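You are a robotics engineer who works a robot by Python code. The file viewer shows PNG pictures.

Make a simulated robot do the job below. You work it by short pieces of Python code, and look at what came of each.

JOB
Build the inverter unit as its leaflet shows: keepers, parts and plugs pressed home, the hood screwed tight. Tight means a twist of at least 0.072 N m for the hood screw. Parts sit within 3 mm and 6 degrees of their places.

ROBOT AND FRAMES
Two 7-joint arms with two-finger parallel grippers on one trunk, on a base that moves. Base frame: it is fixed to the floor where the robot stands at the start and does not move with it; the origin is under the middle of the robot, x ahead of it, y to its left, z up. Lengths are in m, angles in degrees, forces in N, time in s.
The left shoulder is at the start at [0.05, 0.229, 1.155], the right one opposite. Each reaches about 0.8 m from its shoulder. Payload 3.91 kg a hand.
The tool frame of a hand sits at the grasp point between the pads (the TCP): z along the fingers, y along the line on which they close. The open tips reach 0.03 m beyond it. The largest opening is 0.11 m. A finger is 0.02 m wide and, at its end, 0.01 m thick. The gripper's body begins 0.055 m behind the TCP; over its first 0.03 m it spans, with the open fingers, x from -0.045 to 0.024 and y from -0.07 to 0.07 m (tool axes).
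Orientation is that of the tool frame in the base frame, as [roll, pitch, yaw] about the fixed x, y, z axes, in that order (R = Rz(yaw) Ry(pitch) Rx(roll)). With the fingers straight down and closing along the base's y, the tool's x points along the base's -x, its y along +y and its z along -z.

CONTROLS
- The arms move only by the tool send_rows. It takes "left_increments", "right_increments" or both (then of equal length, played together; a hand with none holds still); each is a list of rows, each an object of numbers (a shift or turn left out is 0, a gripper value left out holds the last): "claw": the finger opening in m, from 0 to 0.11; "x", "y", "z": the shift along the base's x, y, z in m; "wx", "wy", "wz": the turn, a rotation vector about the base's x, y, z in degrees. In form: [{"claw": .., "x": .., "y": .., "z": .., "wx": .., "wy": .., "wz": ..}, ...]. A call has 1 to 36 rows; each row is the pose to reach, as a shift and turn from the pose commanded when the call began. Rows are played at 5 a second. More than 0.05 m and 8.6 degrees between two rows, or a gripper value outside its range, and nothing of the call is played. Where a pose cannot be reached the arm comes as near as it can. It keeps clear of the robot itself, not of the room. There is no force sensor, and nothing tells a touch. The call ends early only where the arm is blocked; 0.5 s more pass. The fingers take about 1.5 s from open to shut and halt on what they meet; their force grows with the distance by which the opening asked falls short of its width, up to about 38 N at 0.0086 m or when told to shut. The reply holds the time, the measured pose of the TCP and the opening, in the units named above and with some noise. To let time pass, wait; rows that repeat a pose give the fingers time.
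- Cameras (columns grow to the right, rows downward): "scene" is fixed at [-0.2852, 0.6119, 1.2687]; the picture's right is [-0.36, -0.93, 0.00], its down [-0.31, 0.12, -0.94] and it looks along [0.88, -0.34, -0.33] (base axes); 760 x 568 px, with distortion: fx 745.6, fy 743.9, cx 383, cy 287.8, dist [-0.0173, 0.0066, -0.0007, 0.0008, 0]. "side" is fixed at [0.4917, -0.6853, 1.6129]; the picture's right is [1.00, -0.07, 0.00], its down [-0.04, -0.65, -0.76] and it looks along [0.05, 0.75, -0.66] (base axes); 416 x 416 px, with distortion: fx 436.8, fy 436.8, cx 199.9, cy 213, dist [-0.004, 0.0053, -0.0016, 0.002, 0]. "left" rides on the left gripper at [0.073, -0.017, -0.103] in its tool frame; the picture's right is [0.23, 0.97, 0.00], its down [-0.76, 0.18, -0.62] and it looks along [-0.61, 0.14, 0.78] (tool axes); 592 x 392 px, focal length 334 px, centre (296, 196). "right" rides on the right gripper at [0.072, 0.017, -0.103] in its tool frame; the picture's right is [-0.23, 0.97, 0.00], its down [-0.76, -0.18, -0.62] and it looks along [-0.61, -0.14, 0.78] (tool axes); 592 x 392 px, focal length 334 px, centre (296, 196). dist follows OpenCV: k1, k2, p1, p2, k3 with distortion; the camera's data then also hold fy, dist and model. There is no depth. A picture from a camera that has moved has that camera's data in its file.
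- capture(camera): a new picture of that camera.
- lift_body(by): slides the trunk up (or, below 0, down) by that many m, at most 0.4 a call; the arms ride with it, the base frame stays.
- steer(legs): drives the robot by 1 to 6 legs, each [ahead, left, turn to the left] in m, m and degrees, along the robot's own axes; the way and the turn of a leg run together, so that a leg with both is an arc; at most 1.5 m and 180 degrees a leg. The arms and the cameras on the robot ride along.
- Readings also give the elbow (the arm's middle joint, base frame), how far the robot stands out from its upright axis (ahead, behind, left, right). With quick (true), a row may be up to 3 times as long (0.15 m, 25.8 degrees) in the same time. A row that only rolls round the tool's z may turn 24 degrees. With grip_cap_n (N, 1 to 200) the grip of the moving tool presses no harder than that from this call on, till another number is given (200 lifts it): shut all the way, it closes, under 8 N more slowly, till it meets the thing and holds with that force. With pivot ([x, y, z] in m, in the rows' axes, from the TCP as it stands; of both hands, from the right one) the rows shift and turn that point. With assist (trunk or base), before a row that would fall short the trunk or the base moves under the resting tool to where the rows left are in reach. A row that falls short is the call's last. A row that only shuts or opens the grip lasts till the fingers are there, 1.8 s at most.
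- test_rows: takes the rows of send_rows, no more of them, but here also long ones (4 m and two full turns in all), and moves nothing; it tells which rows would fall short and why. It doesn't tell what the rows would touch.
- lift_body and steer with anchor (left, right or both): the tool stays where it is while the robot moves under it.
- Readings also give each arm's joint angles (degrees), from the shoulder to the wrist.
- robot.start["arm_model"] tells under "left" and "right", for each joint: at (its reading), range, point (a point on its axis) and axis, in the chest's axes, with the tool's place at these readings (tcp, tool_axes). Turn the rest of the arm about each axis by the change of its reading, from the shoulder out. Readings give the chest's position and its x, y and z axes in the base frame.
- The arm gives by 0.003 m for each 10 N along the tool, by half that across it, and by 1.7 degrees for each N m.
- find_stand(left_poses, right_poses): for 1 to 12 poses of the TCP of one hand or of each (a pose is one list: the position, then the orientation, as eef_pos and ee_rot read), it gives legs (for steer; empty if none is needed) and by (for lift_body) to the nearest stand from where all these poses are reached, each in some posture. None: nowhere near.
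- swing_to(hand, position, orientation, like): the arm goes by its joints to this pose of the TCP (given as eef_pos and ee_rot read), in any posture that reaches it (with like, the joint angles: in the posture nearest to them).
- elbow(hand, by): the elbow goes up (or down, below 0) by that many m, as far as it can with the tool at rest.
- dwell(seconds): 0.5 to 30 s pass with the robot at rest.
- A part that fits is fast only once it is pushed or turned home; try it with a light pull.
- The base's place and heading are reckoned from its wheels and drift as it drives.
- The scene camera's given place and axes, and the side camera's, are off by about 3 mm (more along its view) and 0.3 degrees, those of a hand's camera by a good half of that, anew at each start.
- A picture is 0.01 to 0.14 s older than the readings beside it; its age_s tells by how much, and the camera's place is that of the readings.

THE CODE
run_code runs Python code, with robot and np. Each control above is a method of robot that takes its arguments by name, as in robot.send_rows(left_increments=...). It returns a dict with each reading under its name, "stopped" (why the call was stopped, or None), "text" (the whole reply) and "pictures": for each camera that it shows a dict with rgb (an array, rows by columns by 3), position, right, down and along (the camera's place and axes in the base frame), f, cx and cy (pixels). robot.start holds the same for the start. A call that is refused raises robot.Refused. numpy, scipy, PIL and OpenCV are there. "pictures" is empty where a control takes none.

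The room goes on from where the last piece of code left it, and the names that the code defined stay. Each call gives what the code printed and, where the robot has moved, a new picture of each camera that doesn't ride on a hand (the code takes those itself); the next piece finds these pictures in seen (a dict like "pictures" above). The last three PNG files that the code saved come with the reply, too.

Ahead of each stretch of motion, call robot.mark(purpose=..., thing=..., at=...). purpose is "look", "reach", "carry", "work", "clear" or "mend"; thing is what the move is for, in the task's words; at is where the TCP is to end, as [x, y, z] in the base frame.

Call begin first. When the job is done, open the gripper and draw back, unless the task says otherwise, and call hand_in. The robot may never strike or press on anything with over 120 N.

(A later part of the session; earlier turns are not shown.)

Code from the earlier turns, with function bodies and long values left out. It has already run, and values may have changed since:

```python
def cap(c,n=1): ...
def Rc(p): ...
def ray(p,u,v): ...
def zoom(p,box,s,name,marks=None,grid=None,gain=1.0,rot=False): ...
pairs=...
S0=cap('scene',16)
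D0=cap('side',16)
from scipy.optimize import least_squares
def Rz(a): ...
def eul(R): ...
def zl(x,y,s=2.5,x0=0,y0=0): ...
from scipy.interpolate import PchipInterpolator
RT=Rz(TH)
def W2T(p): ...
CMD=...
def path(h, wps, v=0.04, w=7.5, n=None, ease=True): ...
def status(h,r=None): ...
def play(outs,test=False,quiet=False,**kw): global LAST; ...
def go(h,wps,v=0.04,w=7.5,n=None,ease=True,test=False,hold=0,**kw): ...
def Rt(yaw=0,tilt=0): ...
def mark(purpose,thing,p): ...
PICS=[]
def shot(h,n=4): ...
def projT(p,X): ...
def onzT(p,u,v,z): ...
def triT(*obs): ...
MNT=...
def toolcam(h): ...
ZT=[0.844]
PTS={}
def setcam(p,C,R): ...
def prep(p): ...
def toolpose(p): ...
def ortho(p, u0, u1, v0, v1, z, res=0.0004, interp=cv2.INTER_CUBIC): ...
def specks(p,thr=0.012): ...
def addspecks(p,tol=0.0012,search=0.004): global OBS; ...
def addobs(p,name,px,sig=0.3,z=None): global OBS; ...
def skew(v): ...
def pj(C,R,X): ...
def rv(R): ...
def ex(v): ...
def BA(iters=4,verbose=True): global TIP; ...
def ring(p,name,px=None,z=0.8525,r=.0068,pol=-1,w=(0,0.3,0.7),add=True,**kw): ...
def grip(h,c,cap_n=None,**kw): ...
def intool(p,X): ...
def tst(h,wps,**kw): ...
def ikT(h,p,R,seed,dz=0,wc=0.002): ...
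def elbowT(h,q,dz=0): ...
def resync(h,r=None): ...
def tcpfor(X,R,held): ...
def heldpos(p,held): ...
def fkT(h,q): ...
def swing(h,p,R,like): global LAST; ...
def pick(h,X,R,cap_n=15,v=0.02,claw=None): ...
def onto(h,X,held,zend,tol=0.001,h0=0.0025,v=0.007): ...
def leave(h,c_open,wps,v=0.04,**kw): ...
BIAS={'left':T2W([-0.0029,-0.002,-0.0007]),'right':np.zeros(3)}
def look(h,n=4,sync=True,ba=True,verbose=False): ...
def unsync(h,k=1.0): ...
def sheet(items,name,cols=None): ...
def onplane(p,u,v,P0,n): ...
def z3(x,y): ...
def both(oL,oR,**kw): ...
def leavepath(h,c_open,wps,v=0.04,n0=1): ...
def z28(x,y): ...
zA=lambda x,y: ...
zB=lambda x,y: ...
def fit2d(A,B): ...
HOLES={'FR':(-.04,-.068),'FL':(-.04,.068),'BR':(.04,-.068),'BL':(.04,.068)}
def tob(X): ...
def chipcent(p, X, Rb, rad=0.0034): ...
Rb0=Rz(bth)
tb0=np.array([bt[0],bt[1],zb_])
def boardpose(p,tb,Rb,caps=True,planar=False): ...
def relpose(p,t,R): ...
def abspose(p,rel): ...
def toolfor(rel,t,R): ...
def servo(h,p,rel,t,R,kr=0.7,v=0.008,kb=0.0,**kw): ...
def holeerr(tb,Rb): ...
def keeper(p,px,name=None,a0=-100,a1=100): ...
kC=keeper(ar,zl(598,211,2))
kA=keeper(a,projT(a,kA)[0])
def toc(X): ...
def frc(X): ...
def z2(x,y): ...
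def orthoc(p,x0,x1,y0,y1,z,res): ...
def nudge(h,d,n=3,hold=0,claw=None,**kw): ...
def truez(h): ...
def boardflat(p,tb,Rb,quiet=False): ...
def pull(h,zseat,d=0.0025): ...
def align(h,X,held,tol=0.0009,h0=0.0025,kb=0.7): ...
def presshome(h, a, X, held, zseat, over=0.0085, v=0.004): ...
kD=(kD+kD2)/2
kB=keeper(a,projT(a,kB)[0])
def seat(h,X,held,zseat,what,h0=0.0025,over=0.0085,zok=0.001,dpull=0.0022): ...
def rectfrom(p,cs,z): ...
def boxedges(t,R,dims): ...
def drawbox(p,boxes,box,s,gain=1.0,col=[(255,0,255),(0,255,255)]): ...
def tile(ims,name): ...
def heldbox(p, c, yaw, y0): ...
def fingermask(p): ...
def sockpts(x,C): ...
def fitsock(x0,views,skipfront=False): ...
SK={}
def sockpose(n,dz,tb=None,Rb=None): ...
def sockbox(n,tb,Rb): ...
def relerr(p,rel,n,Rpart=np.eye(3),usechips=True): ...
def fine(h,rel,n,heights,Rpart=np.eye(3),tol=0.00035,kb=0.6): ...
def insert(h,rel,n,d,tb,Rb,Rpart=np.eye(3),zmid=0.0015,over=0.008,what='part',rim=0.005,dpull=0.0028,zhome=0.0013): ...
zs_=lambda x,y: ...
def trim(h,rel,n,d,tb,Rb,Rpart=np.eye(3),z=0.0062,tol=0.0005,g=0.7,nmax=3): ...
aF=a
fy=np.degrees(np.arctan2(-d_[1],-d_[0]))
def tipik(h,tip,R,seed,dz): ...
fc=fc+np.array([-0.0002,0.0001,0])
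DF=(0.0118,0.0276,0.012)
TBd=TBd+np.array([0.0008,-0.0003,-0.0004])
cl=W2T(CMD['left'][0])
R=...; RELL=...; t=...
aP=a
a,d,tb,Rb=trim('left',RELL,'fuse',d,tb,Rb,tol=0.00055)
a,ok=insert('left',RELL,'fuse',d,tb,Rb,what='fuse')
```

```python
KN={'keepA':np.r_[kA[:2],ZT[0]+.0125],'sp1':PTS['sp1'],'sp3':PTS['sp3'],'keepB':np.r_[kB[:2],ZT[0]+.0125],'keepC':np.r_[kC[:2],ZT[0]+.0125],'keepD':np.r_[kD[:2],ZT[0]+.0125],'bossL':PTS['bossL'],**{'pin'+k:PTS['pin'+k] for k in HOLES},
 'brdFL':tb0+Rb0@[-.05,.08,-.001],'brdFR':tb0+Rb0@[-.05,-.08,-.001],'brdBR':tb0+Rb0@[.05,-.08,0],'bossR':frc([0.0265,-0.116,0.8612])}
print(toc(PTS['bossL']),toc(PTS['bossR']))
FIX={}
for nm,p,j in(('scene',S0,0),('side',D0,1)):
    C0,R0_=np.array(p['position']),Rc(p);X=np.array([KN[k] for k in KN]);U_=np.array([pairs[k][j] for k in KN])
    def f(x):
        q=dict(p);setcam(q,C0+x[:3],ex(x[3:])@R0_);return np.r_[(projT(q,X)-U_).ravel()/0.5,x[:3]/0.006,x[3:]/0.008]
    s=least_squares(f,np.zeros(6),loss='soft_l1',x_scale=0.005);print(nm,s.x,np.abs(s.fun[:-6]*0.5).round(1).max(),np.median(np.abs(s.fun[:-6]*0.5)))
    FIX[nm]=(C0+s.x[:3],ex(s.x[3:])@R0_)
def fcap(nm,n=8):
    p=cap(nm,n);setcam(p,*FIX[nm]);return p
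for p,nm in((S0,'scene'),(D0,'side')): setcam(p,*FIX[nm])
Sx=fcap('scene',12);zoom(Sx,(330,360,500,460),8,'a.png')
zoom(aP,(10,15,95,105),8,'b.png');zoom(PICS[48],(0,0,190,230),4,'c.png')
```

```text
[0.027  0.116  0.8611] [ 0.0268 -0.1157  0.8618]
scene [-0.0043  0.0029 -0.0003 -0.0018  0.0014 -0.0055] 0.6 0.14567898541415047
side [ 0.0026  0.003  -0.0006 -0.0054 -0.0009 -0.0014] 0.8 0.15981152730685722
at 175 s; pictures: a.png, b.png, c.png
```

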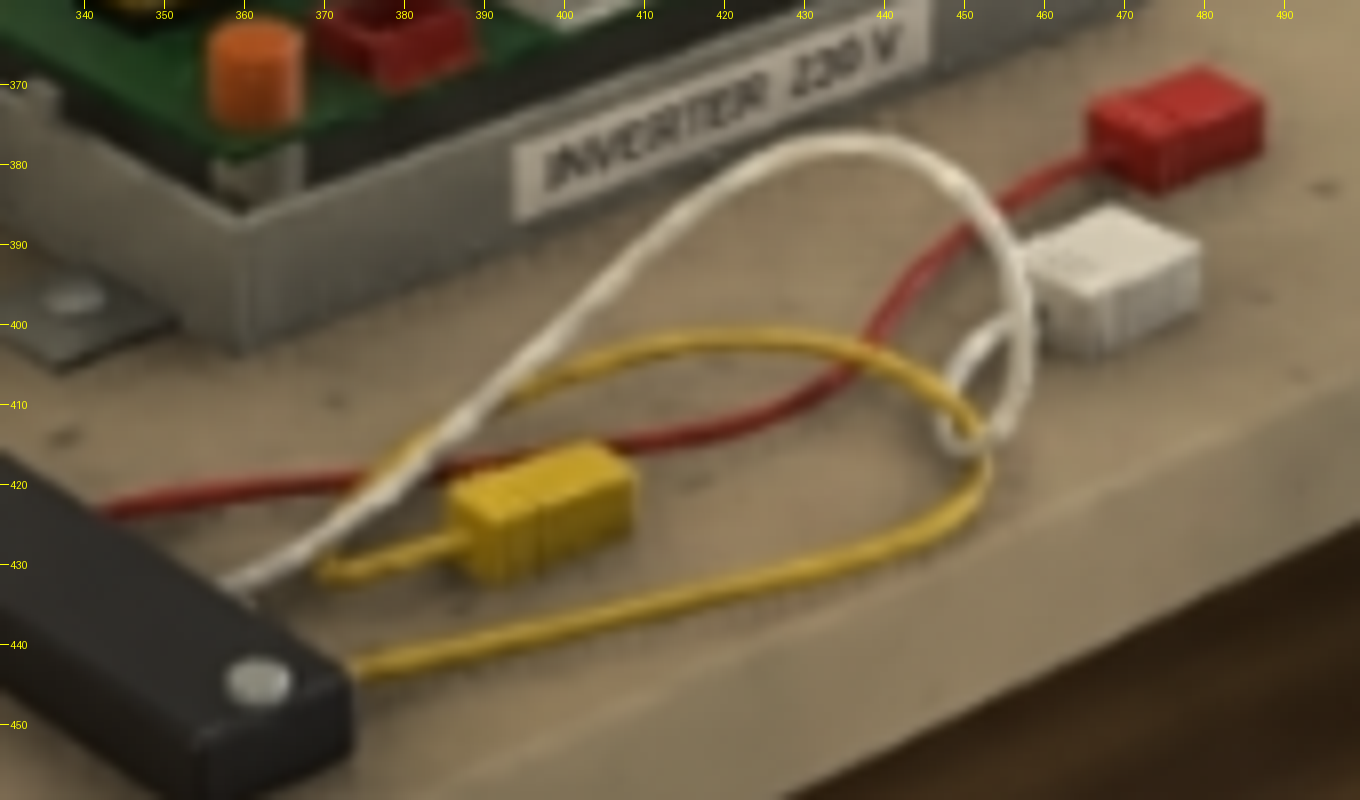

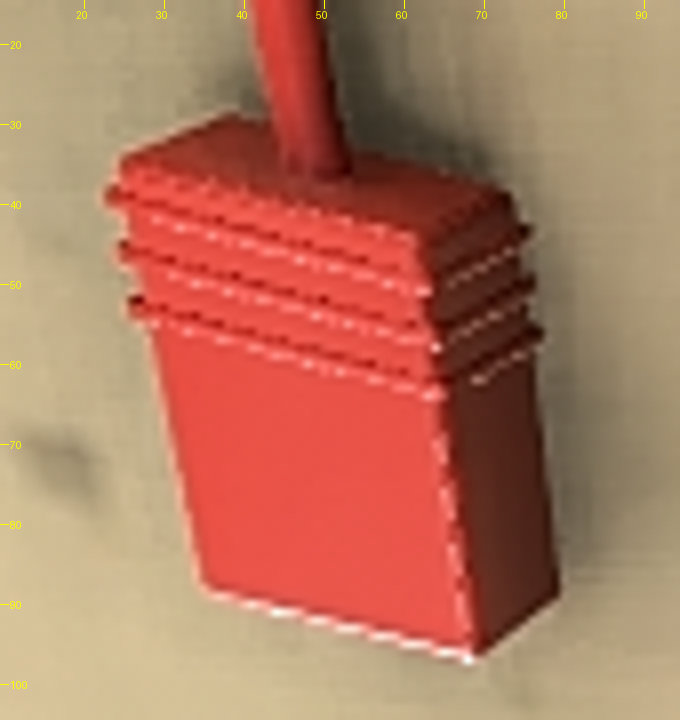

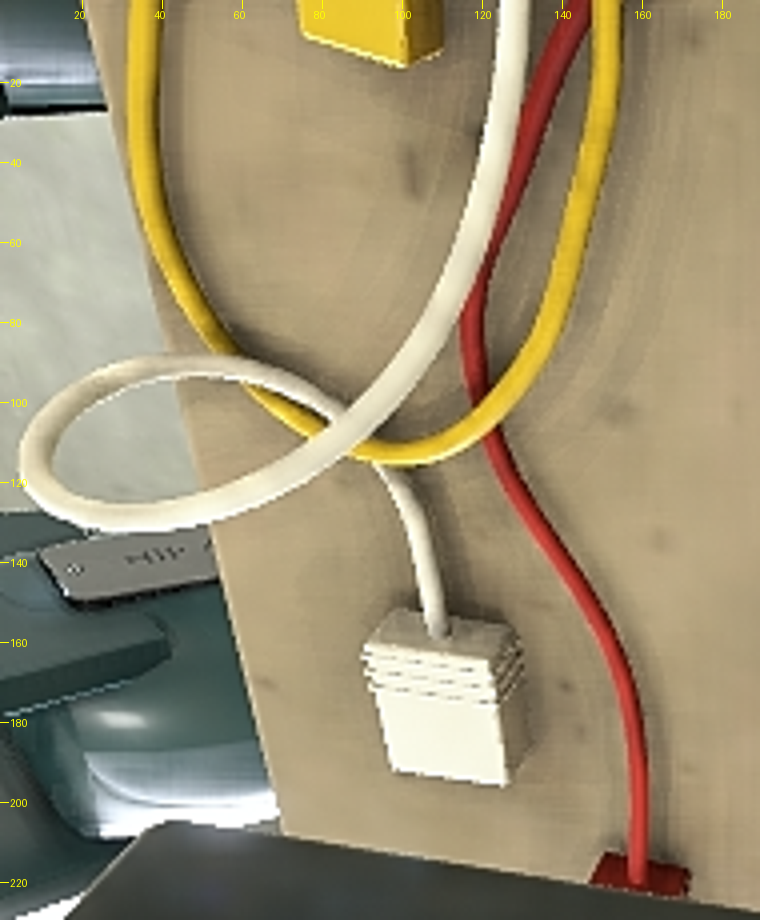

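```python
zS=lambda x,y: zl(x,y,8,330,360); z4=lambda x,y: zl(x,y,4)
def dens(P,n=40):
    P=np.array(P,float);s=np.r_[0,np.cumsum(np.linalg.norm(np.diff(P,axis=0),axis=1))];return PchipInterpolator(s,P)(np.linspace(0,s[-1],n))
def match(p1,c1,p2,c2):
    c1=dens(c1,30);c2=dens(c2,150);Cst=np.zeros((30,150));X=np.zeros((30,150,3))
    r1=[ray(p1,*x) for x in c1];r2=[ray(p2,*x) for x in c2]
    for i,(o1,d1) in enumerate(r1):
        for j,(o2,d2) in enumerate(r2):
            n=np.cross(d1,d2);Cst[i,j]=abs((o2-o1)@n)/np.linalg.norm(n);t=np.cross(o2-o1,d2)@n/(n@n);X[i,j]=W2T(o1+t*d1)
    Dm=Cst.copy();bk=np.zeros((30,150),int)
    for i in range(1,30):
        for j in range(150):
            lo=max(0,j-14);k=lo+np.argmin(Dm[i-1,lo:j+1]+1e-5*(j-np.arange(lo,j+1)-4)**2);Dm[i,j]+=Dm[i-1,k];bk[i,j]=k
    j=Dm[-1].argmin();out=[]
    for i in range(29,-1,-1): out.append(np.r_[X[i,j],Cst[i,j]]);j=bk[i,j]
    return np.array(out[::-1])
w48=[z4(*x) for x in[(515,0),(500,160),(440,320),(340,440),(220,503),(110,516),(35,465),(70,400),(170,363),(270,380),(360,440),(415,520),(440,630)]]
wS=[zS(*x) for x in[(330,540),(460,420),(600,290),(740,175),(850,140),(950,180),(1010,270),(1020,370),(1000,430),(965,450),(945,420),(965,355),(1030,312)]]
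Wh=match(PICS[48],w48,Sx,wS);print((Wh*1000).round(0)[::2])
y48=[z4(*x) for x in[(145,0),(143,150),(175,280),(250,385),(330,442),(410,455),(500,405),(560,300),(592,160),(607,0)]]
yS=[zS(*x) for x in[(500,640),(700,590),(900,535),(975,490),(985,440),(940,385),(850,348),(740,335),(600,358),(480,415),(400,465)]]
Ye=match(PICS[48],y48,Sx,yS);print((Ye*1000).round(0)[::3])
zP=lambda x,y: zl(x,y,8,10,15)
print('red',triT((aP,*zP(472,660)),(PICS[40],61.5,158.3)),triT((aP,*zP(200,590)),(PICS[40],39.3,162)),onzT(aP,*zP(560,596),ZT[0]))
QR=rectfrom(aP,[zP(120,160),zP(416,236),zP(472,660),zP(200,590)],ZT[0]+0.011)
QW=rectfrom(PICS[48],[(90.6,160.3),(121.5,164.7),(126.5,196),(97.5,191.8)],ZT[0]+0.011);print(onzT(PICS[48],132,185.5,ZT[0]),onzT(PICS[48],97.5,151.8,ZT[0]))
QY=rectfrom(aF,[(495.5,118),(500,99.5),(548,94.7),(541.7,113.5)],ZT[0]+0.011);print(onzT(aF,537.3,87.7,ZT[0]))
```

```text
[[499. 176. 852.   0.]
 [499. 167. 856.   0.]
 [499. 157. 861.   1.]
 [496. 148. 868.   0.]
 [493. 140. 875.   0.]
 [487. 132. 881.   0.]
 [480. 127. 886.   0.]
 [470. 123. 889.   0.]
 [453. 117. 880.   0.]
 [445. 119. 865.   0.]
 [447. 120. 851.   0.]
 [456. 118. 844.   0.]
 [465. 113. 841.   0.]
 [473. 103. 842.   0.]
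 [478.  90. 845.   0.]]
[[452. 164. 842.   0.]
 [448. 150. 842.   0.]
 [447. 135. 841.   0.]
 [450. 121. 842.   0.]
 [459. 111. 842.   0.]
 [477. 112. 848.   0.]
 [492. 124. 849.   0.]
 [501. 140. 849.   0.]
 [505. 155. 848.   1.]
 [506. 169. 846.   0.]]
red (array([0.5126, 0.0062, 0.8491]), [0.1, 0.1]) (array([0.4971, 0.007 , 0.8489]), [0.1, 0.1]) [0.5129 0.0063 0.839 ]
centre [0.5065 0.0198 0.85  ] e1 15.1 mm -3.5 deg, e2 25.4 mm -94.4 deg
centre [0.4784 0.0671 0.85  ] e1 18.5 mm 2.4 deg, e2 25.6 mm -88.0 deg
[0.4877 0.0551 0.839 ] [0.4679 0.0786 0.839 ]
centre [0.4812 0.1787 0.85  ] e1 11.3 mm -3.2 deg, e2 25.7 mm -95.7 deg
[0.4851 0.1653 0.839 ]
at 175 s; pictures: none, as the robot has not moved
```

```python
print(np.array([onzT(PICS[48],*z4(*x),ZT[0]+0.003) for x in[(575,0),(480,270),(478,400),(520,510),(590,610),(635,740),(638,870)]])*1000)
PL={'red':dict(c=[0.5060,0.0193],psi=-94.0,dims=(0.0105,0.0155,0.026)),'white':dict(c=[0.4784,0.0672],psi=-87.8,dims=(0.0105,0.0187,0.026)),'yellow':dict(c=[0.4812,0.1787],psi=-95,dims=(0.0105,0.0115,0.026))}
def plugpose(k):
    q=PL[k];d=Rz(q['psi'])[:,0];R=np.c_[[0,0,1.],np.cross(-d,[0,0,1.]),-d]
    return np.r_[q['c'],ZT[0]+0.0056]+d*0.013,R
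def pluggrasp(k,al=40,back=0.025,zc=0.0012):
    t,R=plugpose(k);Rw=Rt(PL[k]['psi'],al);corner=t+R[:,2]*back;corner[2]=ZT[0]+zc
    return tcpfor(corner,Rw,np.array([0.01,0,0.03])),Rw
tile([drawbox(aP,[(*plugpose('red'),PL['red']['dims'])],(10,15,95,105),6),drawbox(PICS[48],[(*plugpose('white'),PL['white']['dims'])],(75,135,150,210),6),drawbox(aF,[(*plugpose('yellow'),PL['yellow']['dims'])],(475,70,560,135),6)],'a.png')
G_,Rg=pluggrasp('red');print(G_)
cl=W2T(CMD['left'][0])
tst('left',[([cl[0],cl[1],0.935],None,None),([0.55,0.035,0.945],Rt(-92,20),None),(G_+[0,0.003,0.03],Rg,None),(G_,Rg,None),(G_+[0,0,0.04],None,None),([0.56,0.07,0.935],Rt(-50,-5),None),([0.605,0.113,0.915],Rt(0,-50),None),([0.605,0.113,0.89],None,None)],v=0.045)
```

```text
[[502.1469 175.3931 842.0025]
 [488.1072 139.6056 842.0025]
 [486.1103 120.4203 842.0025]
 [490.6382 103.6686 842.0025]
 [500.1644  87.8429 842.0025]
 [506.5413  62.6902 842.0025]
 [506.3772  31.5987 842.0025]]
[0.5076 0.0429 0.8696]
every row is in reach
at 175 s; pictures: scene, side, a.png
```

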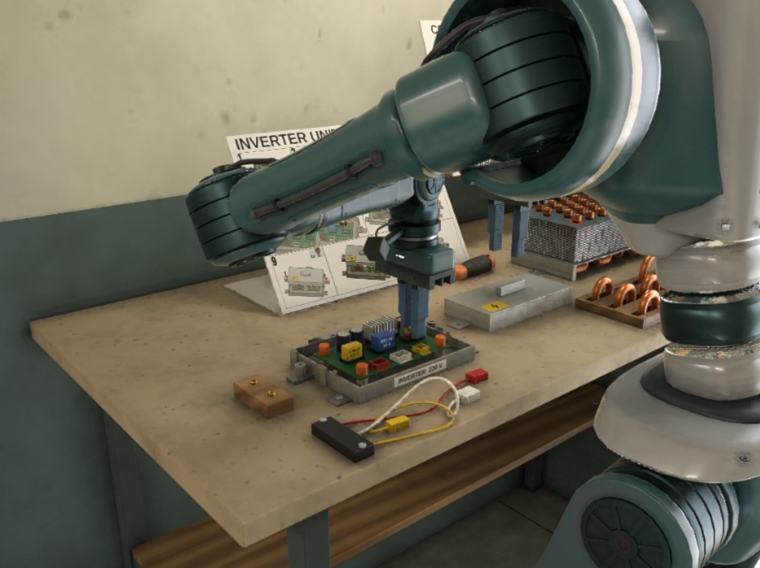

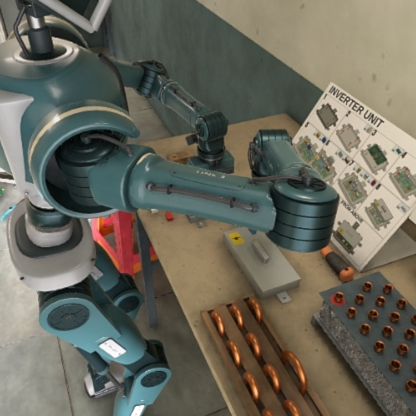

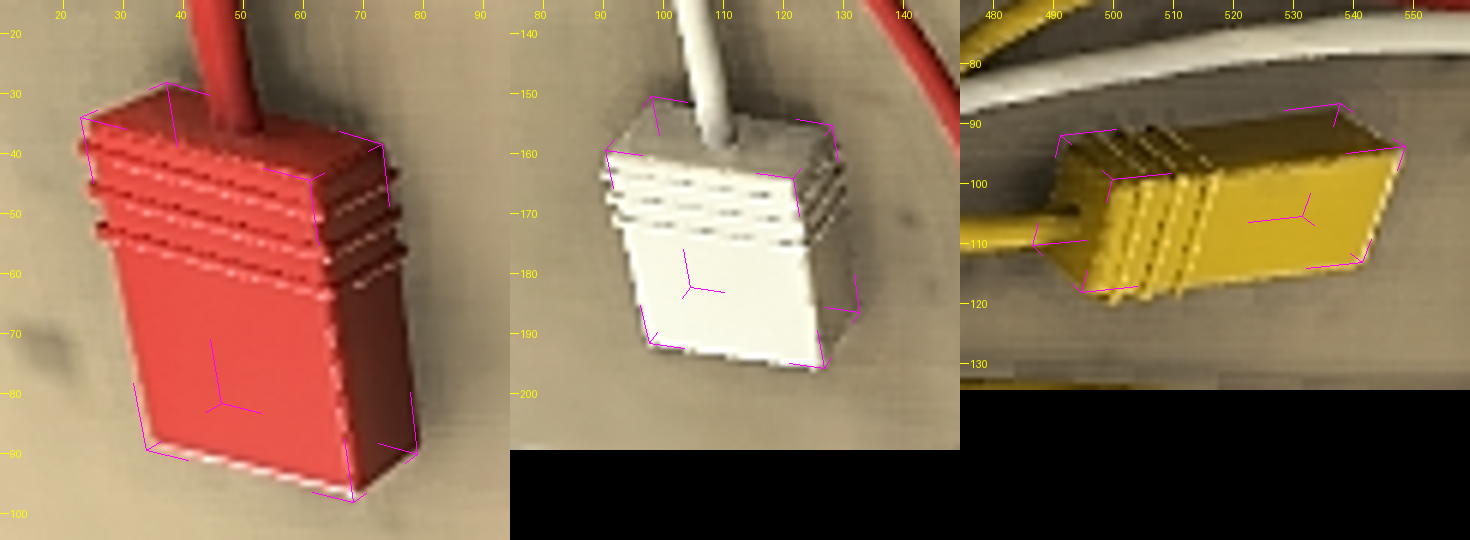

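```python
import inspect
print(SK); print(PL); print(status('left'));print(status('right'));print(BIAS, len(PICS))
print(MNT)
```

```text
{'cap': array([0.0002, 0.0524, 0.007 , 0.0126, 0.0017, 0.0053]), 'relay': array([-0.0008,  0.0001,  0.009 ,  0.0146,  0.0018,  0.0051]), 'fuse': array([-0.0008, -0.054 ,  0.0065,  0.0146,  0.0016,  0.0056]), 'sink': array([ 0.0343, -0.024 ,  0.0105,  0.0236,  0.0019,  0.0049]), 'red': array([-0.0373,  0.0372,  0.0057,  0.0082,  0.0024,  0.0075]), 'white': array([-0.0372,  0.0002,  0.0056,  0.0098,  0.0026,  0.0072]), 'yellow': array([-0.0373, -0.036 ,  0.0053,  0.0058,  0.0032,  0.0075])}
{'red': {'c': [0.506, 0.0193], 'psi': -94.0, 'dims': (0.0105, 0.0155, 0.026)}, 'white': {'c': [0.4784, 0.0672], 'psi': -87.8, 'dims': (0.0105, 0.0187, 0.026)}, 'yellow': {'c': [0.4812, 0.1787], 'psi': -95, 'dims': (0.0105, 0.0115, 0.026)}}
left t=175.3 meas(T)=[0.6242 0.0221 0.8964] cmd(T)=[0.6251 0.0227 0.8965] err_mm=[-0.9 -0.6 -0.1] rot_err=[-0.15  0.2  -0.07] grip=0.011 q=[61.9, 23.2, -85.5, 106.4, 63.5, -90.4, -9.0] chestz=1.227
right t=175.3 meas(T)=[ 0.6507 -0.199   0.9663] cmd(T)=[ 0.6507 -0.1979  0.9659] err_mm=[-0.  -1.   0.4] rot_err=[ 0.   0.1 -0.2] grip=0.0339 q=[93.8, 48.0, -108.6, 116.8, -94.7, 74.8, -20.4] chestz=1.227
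{'left': array([-0.0009,  0.0006, -0.0018]), 'right': array([0., 0., 0.])} 115
{'left': [array([ 0.0732, -0.0171, -0.1031]), array([[ 0.2266, -0.7592, -0.6102],
       [ 0.974 ,  0.1766,  0.142 ],
       [-0.    , -0.6265,  0.7794]])], 'right': [array([ 0.073 ,  0.016 , -0.1049]), array([[-0.2289, -0.7618, -0.606 ],
       [ 0.9734, -0.1781, -0.1439],
       [ 0.0017, -0.6229,  0.7823]])]}
at 175 s; pictures: none, as the robot has not moved
```

```python
S=fcap('scene');D=fcap('side')
zoom(S,(250,200,760,568),2.2,'s.png');zoom(D,(0,0,416,416),2.5,'d.png')
a=shot('left',4);zoom(a,(0,0,592,392),2,'l.png')
```

```text
at 175 s; pictures: s.png, d.png, l.png
```

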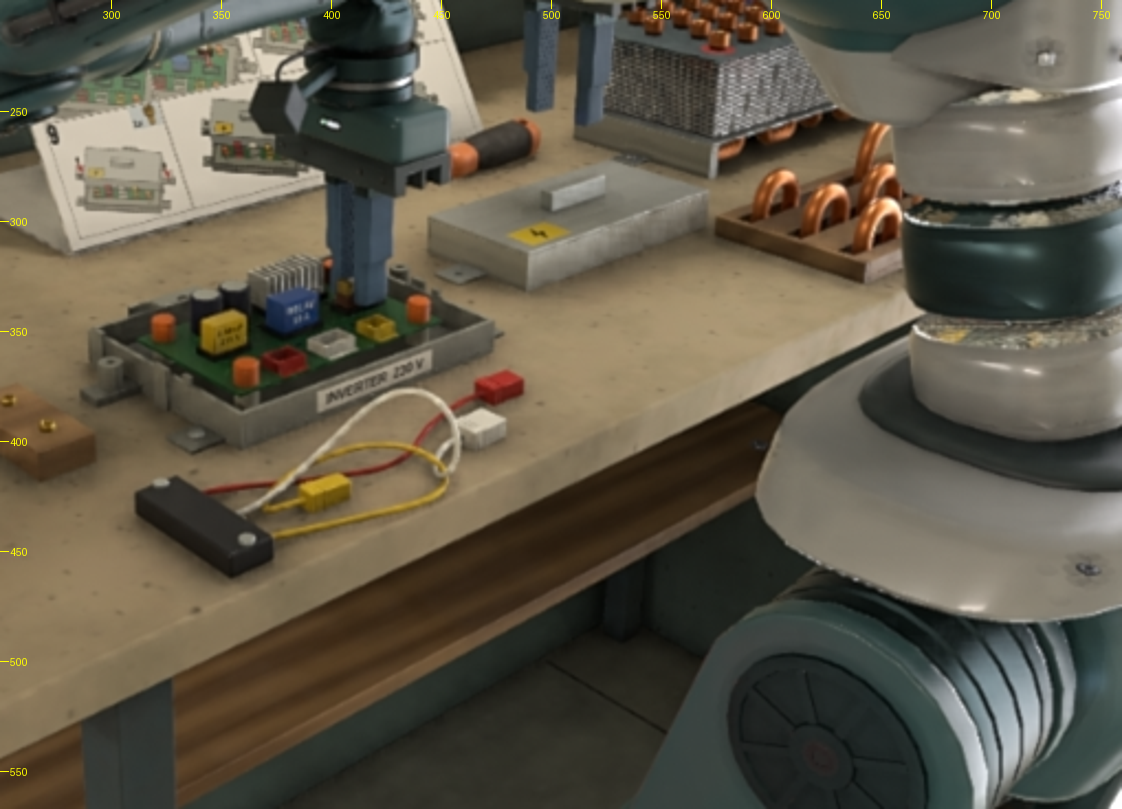

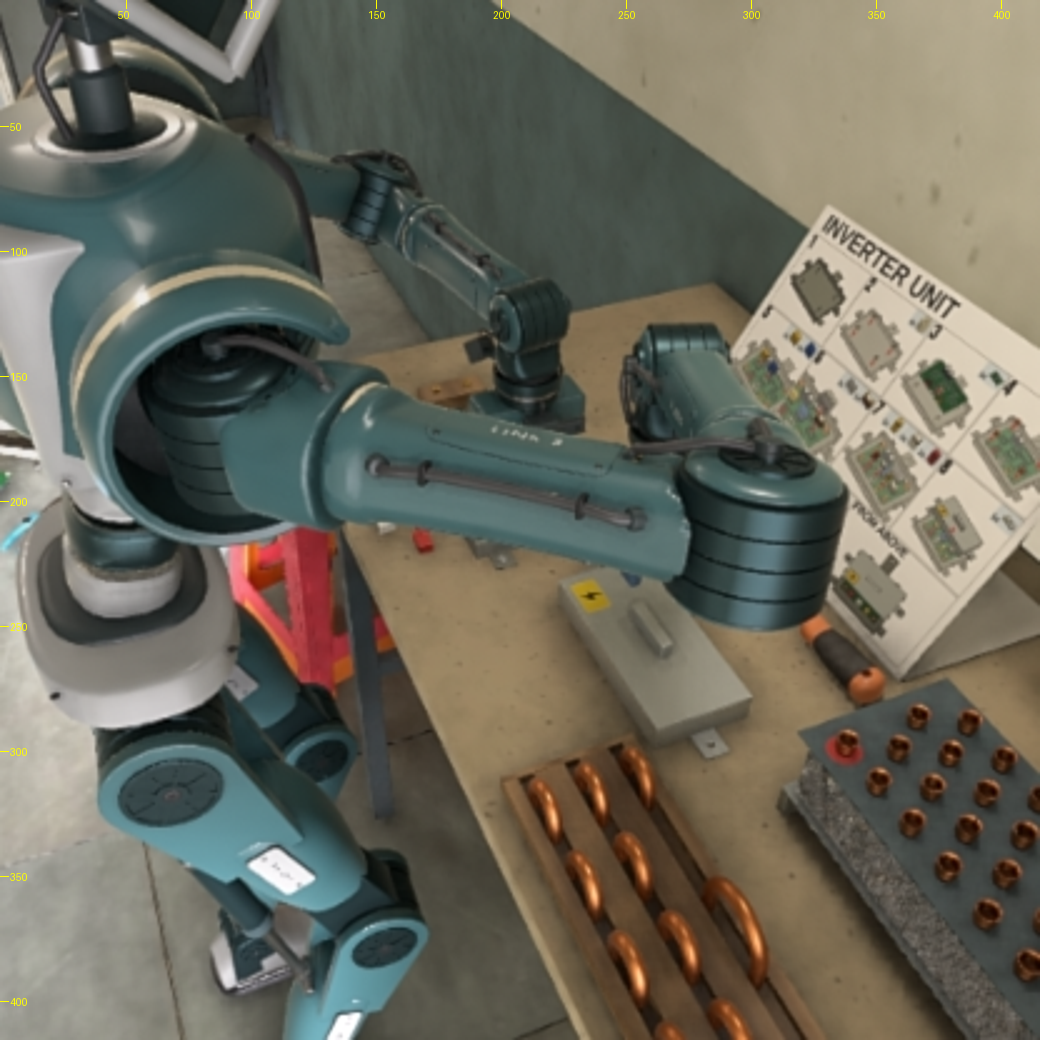

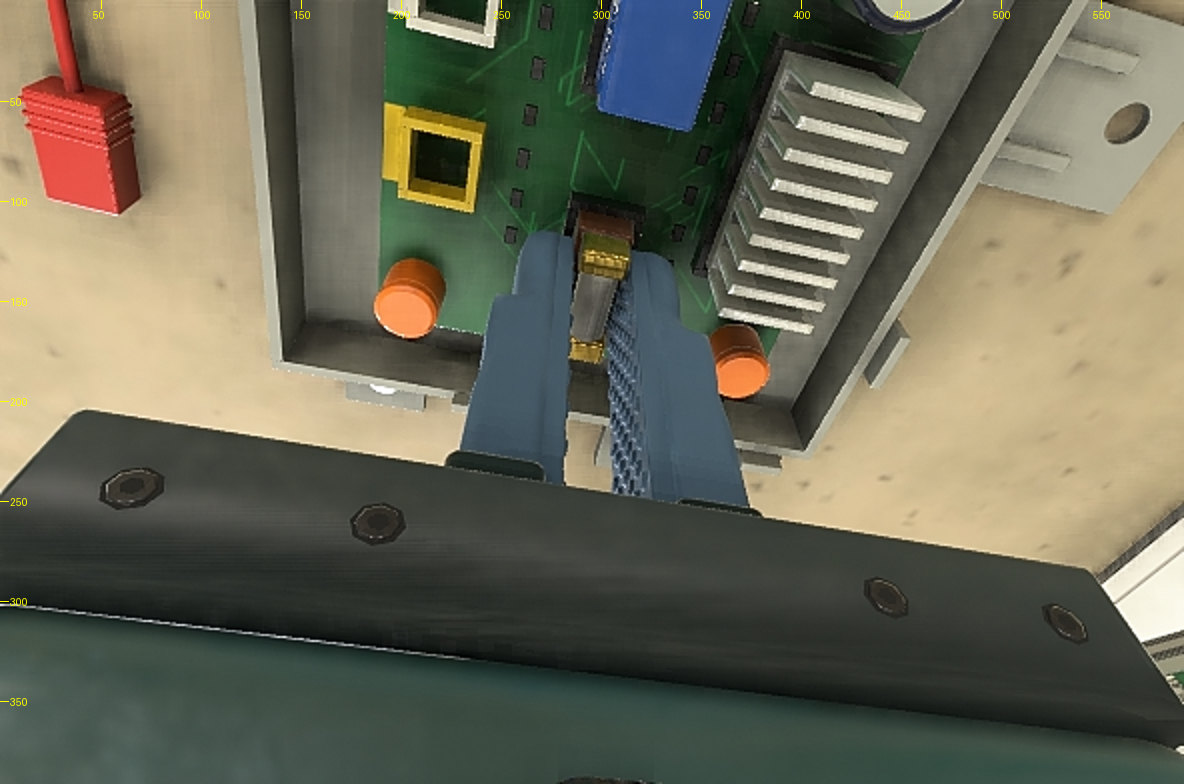

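```python
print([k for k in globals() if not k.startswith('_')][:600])
px=projT(S0,[[0.85,0.09,0.84],[0.85,-0.33,0.84],[1.0,0.09,1.107],[1.0,-0.33,1.107]]);print(px)
zoom(S0,(220,70,490,330),4,'s.png')
zoom(D,(290,80,416,280),5,'d.png')
```

```text
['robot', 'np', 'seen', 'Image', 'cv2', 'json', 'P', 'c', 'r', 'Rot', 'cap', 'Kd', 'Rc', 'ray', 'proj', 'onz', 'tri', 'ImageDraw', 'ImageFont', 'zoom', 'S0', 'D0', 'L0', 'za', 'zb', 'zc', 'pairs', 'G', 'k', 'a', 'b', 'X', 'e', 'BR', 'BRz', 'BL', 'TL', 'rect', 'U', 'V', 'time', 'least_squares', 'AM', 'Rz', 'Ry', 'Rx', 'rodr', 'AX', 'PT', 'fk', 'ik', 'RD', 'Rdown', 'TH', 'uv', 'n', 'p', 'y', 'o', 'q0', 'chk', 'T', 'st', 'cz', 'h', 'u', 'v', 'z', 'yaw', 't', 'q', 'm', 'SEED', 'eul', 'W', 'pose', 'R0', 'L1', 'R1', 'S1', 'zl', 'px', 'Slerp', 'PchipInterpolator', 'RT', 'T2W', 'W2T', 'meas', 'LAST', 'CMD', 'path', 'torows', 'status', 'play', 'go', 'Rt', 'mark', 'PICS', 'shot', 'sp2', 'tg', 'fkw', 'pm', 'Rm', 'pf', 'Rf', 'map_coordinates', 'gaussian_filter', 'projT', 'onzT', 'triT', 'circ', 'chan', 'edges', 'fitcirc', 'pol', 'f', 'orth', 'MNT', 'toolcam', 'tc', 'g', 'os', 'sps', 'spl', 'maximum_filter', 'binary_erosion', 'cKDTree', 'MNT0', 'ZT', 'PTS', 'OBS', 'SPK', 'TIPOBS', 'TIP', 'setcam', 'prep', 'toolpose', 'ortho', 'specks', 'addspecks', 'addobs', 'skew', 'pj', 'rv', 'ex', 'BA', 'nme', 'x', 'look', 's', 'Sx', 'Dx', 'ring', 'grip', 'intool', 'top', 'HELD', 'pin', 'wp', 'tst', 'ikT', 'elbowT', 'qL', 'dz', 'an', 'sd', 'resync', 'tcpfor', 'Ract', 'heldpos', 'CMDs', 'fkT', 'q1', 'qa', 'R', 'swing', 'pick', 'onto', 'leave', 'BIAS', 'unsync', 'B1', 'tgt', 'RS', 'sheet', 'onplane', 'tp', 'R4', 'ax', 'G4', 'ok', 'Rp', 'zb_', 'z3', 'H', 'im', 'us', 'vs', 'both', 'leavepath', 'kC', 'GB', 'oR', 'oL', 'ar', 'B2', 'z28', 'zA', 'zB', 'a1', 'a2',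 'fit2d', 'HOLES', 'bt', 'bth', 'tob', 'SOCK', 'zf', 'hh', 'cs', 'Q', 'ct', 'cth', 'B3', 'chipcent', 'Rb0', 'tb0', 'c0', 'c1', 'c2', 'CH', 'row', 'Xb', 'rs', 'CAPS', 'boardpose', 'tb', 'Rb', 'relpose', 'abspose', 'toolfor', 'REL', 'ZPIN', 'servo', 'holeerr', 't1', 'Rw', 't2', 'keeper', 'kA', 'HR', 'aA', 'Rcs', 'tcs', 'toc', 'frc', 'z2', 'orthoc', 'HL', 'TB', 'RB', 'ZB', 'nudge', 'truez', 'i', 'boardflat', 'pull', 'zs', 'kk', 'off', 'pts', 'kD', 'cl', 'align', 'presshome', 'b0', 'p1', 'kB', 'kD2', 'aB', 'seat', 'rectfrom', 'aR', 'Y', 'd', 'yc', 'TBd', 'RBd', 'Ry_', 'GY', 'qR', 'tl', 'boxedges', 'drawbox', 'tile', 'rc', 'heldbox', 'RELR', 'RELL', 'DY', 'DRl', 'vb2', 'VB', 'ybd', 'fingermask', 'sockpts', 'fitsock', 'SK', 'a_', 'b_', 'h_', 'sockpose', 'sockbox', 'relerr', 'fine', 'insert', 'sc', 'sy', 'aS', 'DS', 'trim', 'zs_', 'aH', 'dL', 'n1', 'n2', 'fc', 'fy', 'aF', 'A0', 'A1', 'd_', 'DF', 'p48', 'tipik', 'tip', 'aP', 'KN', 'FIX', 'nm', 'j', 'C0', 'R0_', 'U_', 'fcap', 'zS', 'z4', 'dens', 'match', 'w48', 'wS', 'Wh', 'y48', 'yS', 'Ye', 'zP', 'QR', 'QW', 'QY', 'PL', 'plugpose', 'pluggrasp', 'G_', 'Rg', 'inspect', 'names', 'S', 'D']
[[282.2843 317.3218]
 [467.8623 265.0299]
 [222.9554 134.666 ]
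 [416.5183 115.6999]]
at 175 s; pictures: s.png, d.png
```

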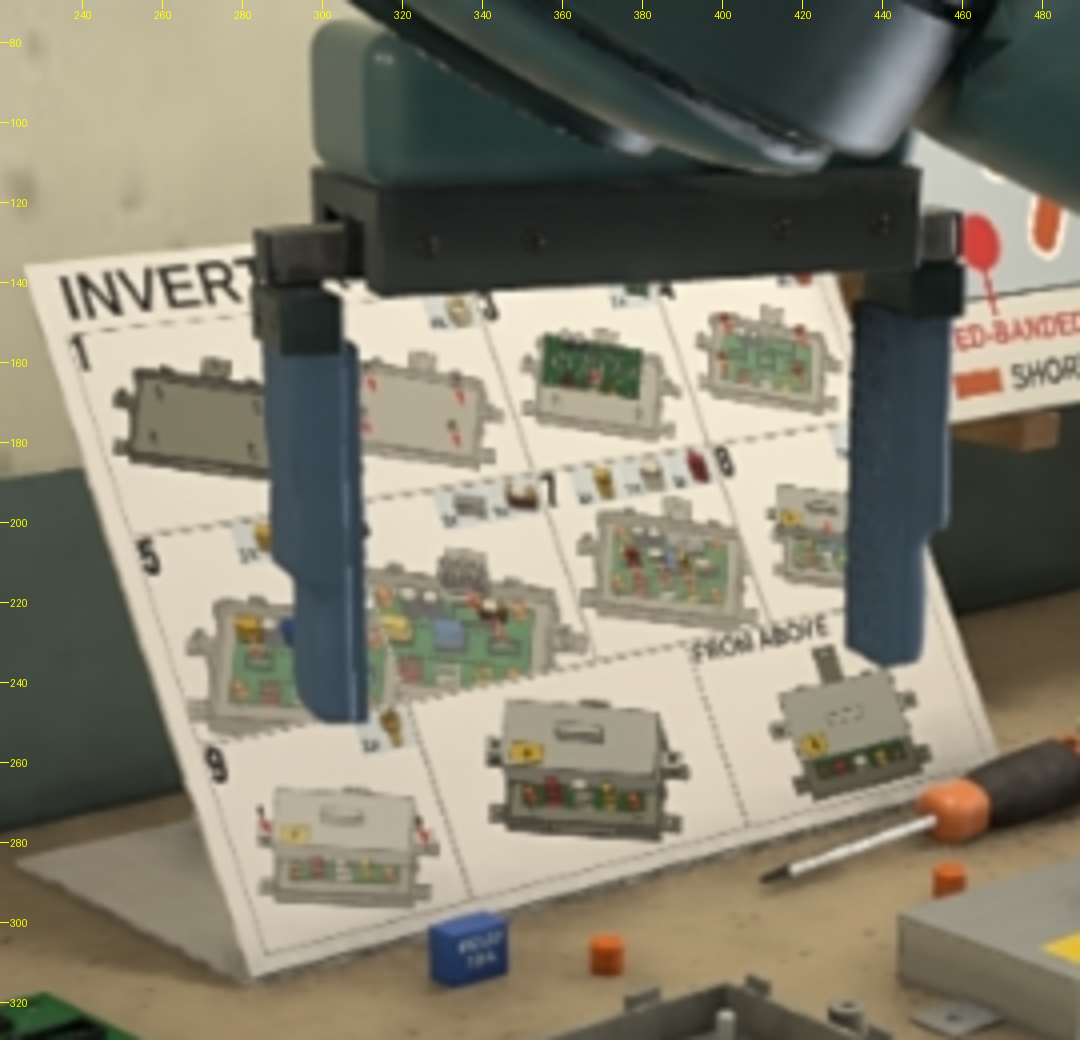

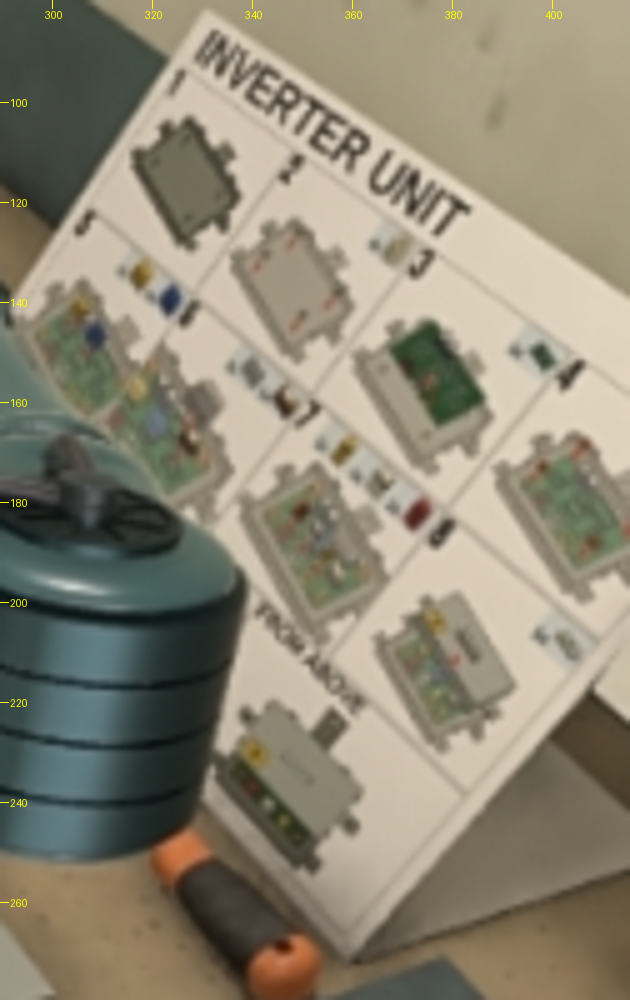

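```python
unsync('left')
G,Rg=pluggrasp('red');print(G)
p0=W2T(CMD['left'][0])
mark('clear','fuse',[p0[0],p0[1],0.935])
o=leavepath('left',0.019,[([p0[0],p0[1],0.925],None,None),([0.585,0.035,0.945],Rt(-92,14),0.023),(G+[0.004,0.004,0.052],Rt(-94,38),0.024),(G+[0,0,0.024],Rg,0.024)],v=0.035)
print(len(o));play({'left':o},test=True)
```

```text
[0.5076 0.0429 0.8696]
10
every row is in reach
at 175 s; pictures: scene, side
```

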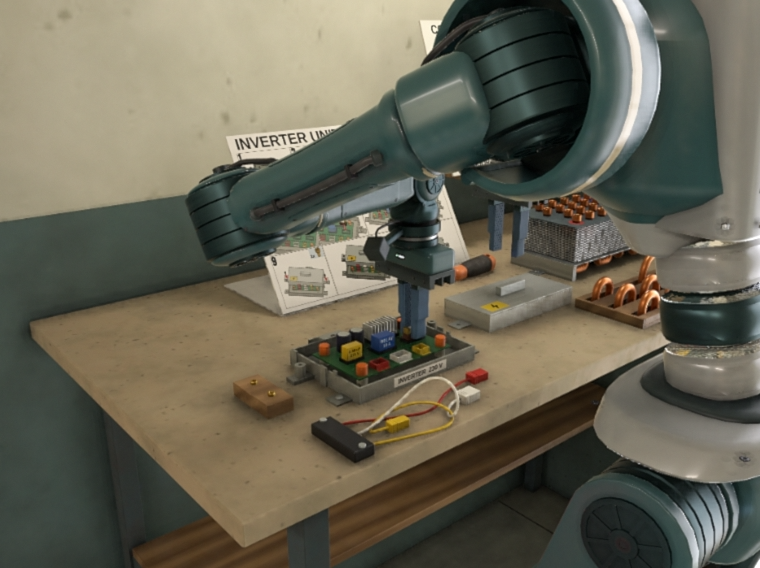

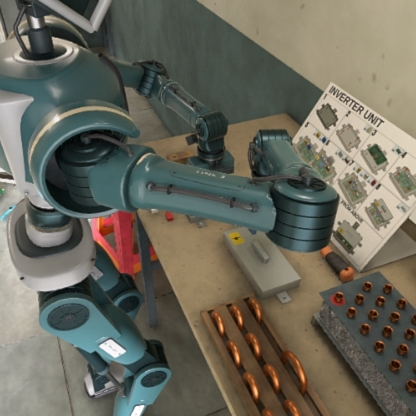

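```python
mark('clear','fuse',[p0[0]-0.004,p0[1],0.932])
leave('left',0.019,[([p0[0],p0[1],0.92],None,None),([p0[0]-0.004,p0[1],0.932],None,None)],v=0.03)
mark('reach','red plug',G)
o=path('left',[([0.575,0.035,0.942],Rt(-92,16),0.023),(G+[0.004,0.003,0.05],Rt(-94,37),0.024),(G+[0,0,0.022],Rg,0.024)],v=0.035)
for x in o: print(W2T(x[0]).round(4),round(W2T(x[0]+x[1]@[0.01,0,0.03])[2],4))
play({'left':o})
a=look('left')
def plugbox(k):
    t,R=plugpose(k);return (t,R,PL[k]['dims'])
drawbox(a,[plugbox('red'),plugbox('white')],(0,0,592,392),2).save('l.png')
```

```text
left t=176.7 meas(T)=[0.6217 0.0216 0.9318] cmd(T)=[0.6217 0.0218 0.932 ] err_mm=[-0.1 -0.2 -0.2] rot_err=[-0.25  0.2  -0.07] grip=0.019 q=[64.6, 23.3, -82.7, 109.6, 67.2, -94.4, -7.1] chestz=1.2272
[0.6153 0.0239 0.9347] 0.9044
[0.5975 0.0293 0.9399] 0.9088
[0.578  0.0343 0.942 ] 0.9104
[0.5559 0.0389 0.9402] 0.9086
[0.5321 0.0431 0.9339] 0.9027
[0.5147 0.0457 0.9237] 0.8934
[0.5085 0.0444 0.9038] 0.8742
[0.5076 0.0429 0.8916] 0.8622
left t=179.3 meas(T)=[0.5095 0.0419 0.892 ] cmd(T)=[0.5076 0.0429 0.8916] err_mm=[ 1.9 -1.   0.4] rot_err=[ 0.19 -0.17  0.33] grip=0.0236 q=[38.6, 53.3, -80.1, 130.8, 61.5, -47.8, -23.9] chestz=1.2303
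Traceback (most recent call last):
  File "code106", line 7, in <module>
    a=look('left')
  File "code35", line 5, in look
    if ba: BA(3,verbose)
           ~~^^^^^^^^^^^
  File "code17", line 100, in BA
    h=p['h'];pt,Rm=p['tool'];c=ci[p['id']];RC[p['id']]=Rc(p)
                   ~^^^^^^^^
KeyError: 'tool'
at 179 s; pictures: scene, side
```

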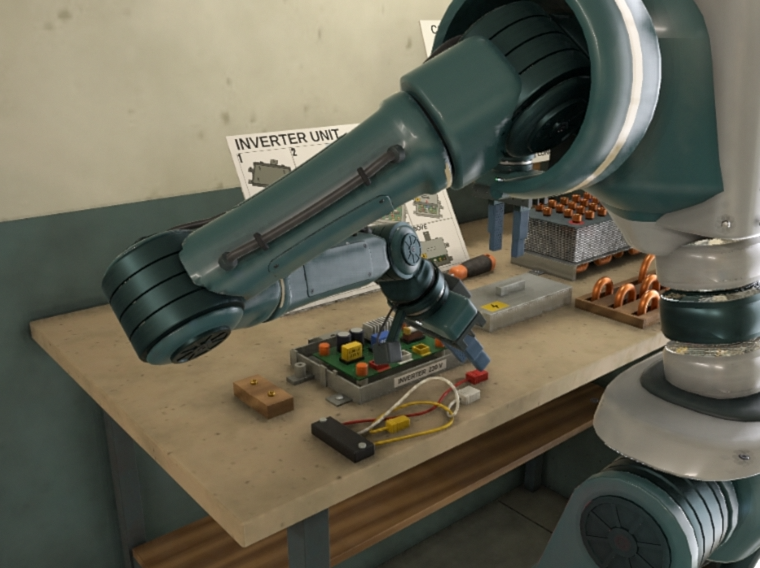

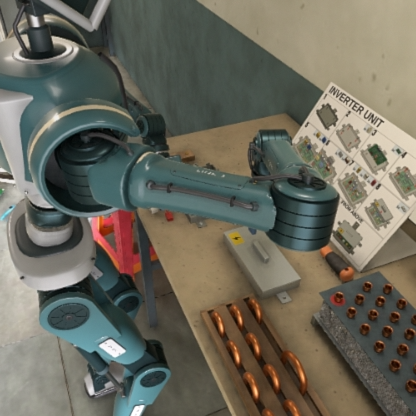

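```python
for p in PICS:
    if 'tool' not in p: print(p['id']);prep(p)
a=look('left')
def plugbox(k):
    t,R=plugpose(k);return (t,R,PL[k]['dims'])
drawbox(a,[plugbox('red'),plugbox('white')],(0,0,592,392),2).save('l.png')
```

```text
115
pic 117 left specks (8, 6, array([-0.,  0.])) tool(T) [0.5103 0.0425 0.8911] -cmd [ 2.7 -0.3 -0.5] bias [ 2.7 -0.3 -0.5] rot-cmd [ 0.16 -0.1   0.28] ZT 0.8394
at 179 s; pictures: l.png
```

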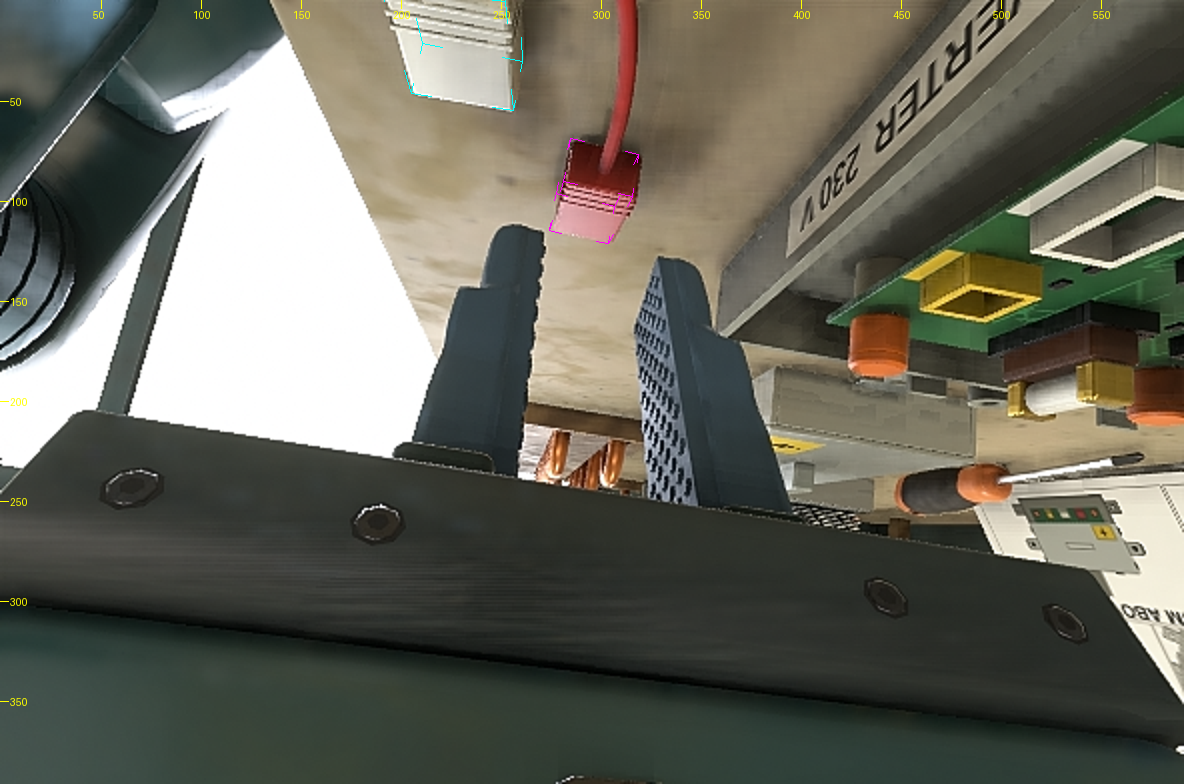

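```python
tile([drawbox(a,[plugbox('red')],(260,55,335,135),8),zoom(a,(260,55,335,135),8,'tmp.jpg')],'l.png')
tile([drawbox(PICS[115],[plugbox('red')],(0,25,80,120),7),zoom(PICS[115],(0,25,80,120),7,'tmp.jpg')],'l2.png')
print(toolpose(PICS[115])[0],toolpose(PICS[114])[0])
```

```text
[0.6252 0.0222 0.897 ] [0.6251 0.0227 0.8965]
at 179 s; pictures: l.png, l2.png
```

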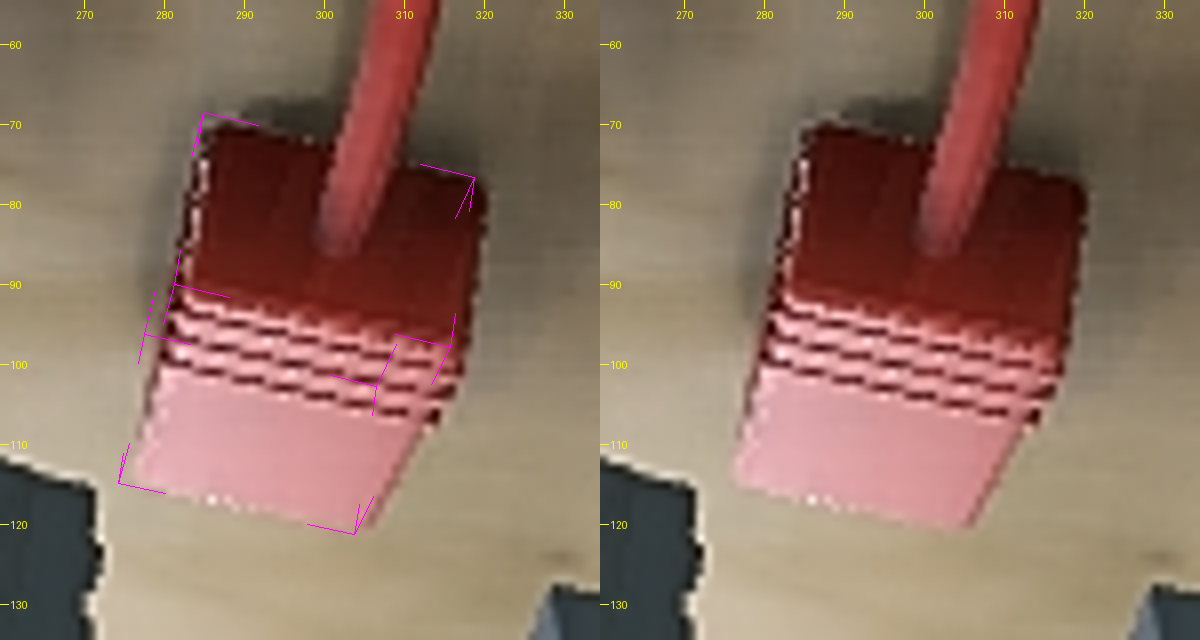

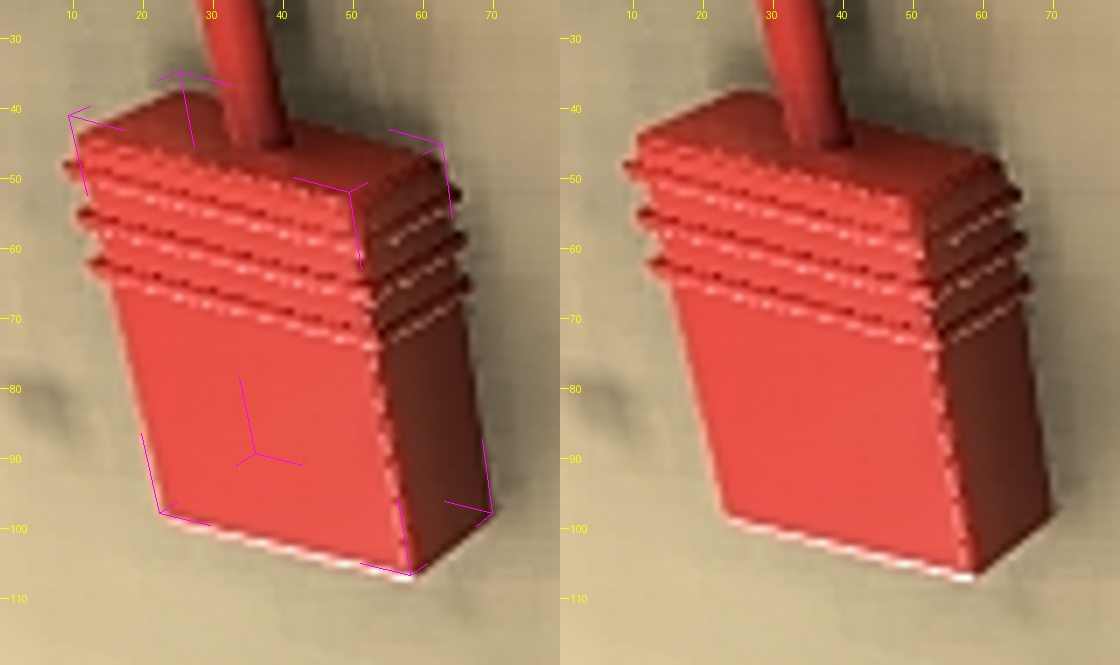

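```python
def pc(dims,top,right,rear):
    # plug frame: x up, z to the rear, y = -d x z ; 'right' = picture right when seen from the rear with an upside-down camera
    return np.array([(0.5 if top else -0.5)*dims[0],(0.5 if right else -0.5)*dims[1]*SG,dims[2] if rear else 0])
t,R=plugpose('red');print(t,R)
SG=np.sign(R[0,1])
ob=[(a,1,0,0,(276.6,115.25)),(a,1,1,0,(305.75,120.9)),(a,1,0,1,(282.4,92.1)),(a,1,1,1,(315.75,98.25)),(a,0,0,1,(286,70.25)),(a,0,1,1,(319.25,77.4)),
(PICS[115],1,0,0,(22.9,98.8)),(PICS[115],1,1,0,(58.8,107.4)),(PICS[115],0,1,0,(70.2,98.1)),(PICS[115],1,0,1,(10.5,43.8)),(PICS[115],1,1,1,(50.2,54.1)),(PICS[115],0,1,1,(62.1,47.4)),(PICS[115],0,0,1,(25.6,37.4))]
def f(x):
    tt=t+x[:3]*1e-3;RR=Rz(x[3])@R;dm=x[4:7]*1e-3
    return np.concatenate([projT(p,tt+RR@pc(dm,i,j,k))[0]-px for p,i,j,k,px in ob])
s=least_squares(f,[0,0,0,0,10,15,25.5]);print(s.x.round(2),s.fun.round(1))
```

```text
[0.5051 0.0063 0.845 ] [[ 0.      0.9976  0.0698]
 [ 0.     -0.0698  0.9976]
 [ 1.      0.      0.    ]]
[ 0.63  0.05  0.23  0.75 10.32 15.25 25.11] [-0.9  0.2 -1.   0.7 -0.4 -0.5 -0.   0.8 -0.5  0.3 -0.5  0.8  1.  -0.4  0.3 -0.6  0.3 -0.   0.2 -0.2 -0.3 -0.3  0.8 -0.4  0.5 -0.2]
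at 179 s; pictures: none, as the robot has not moved
```

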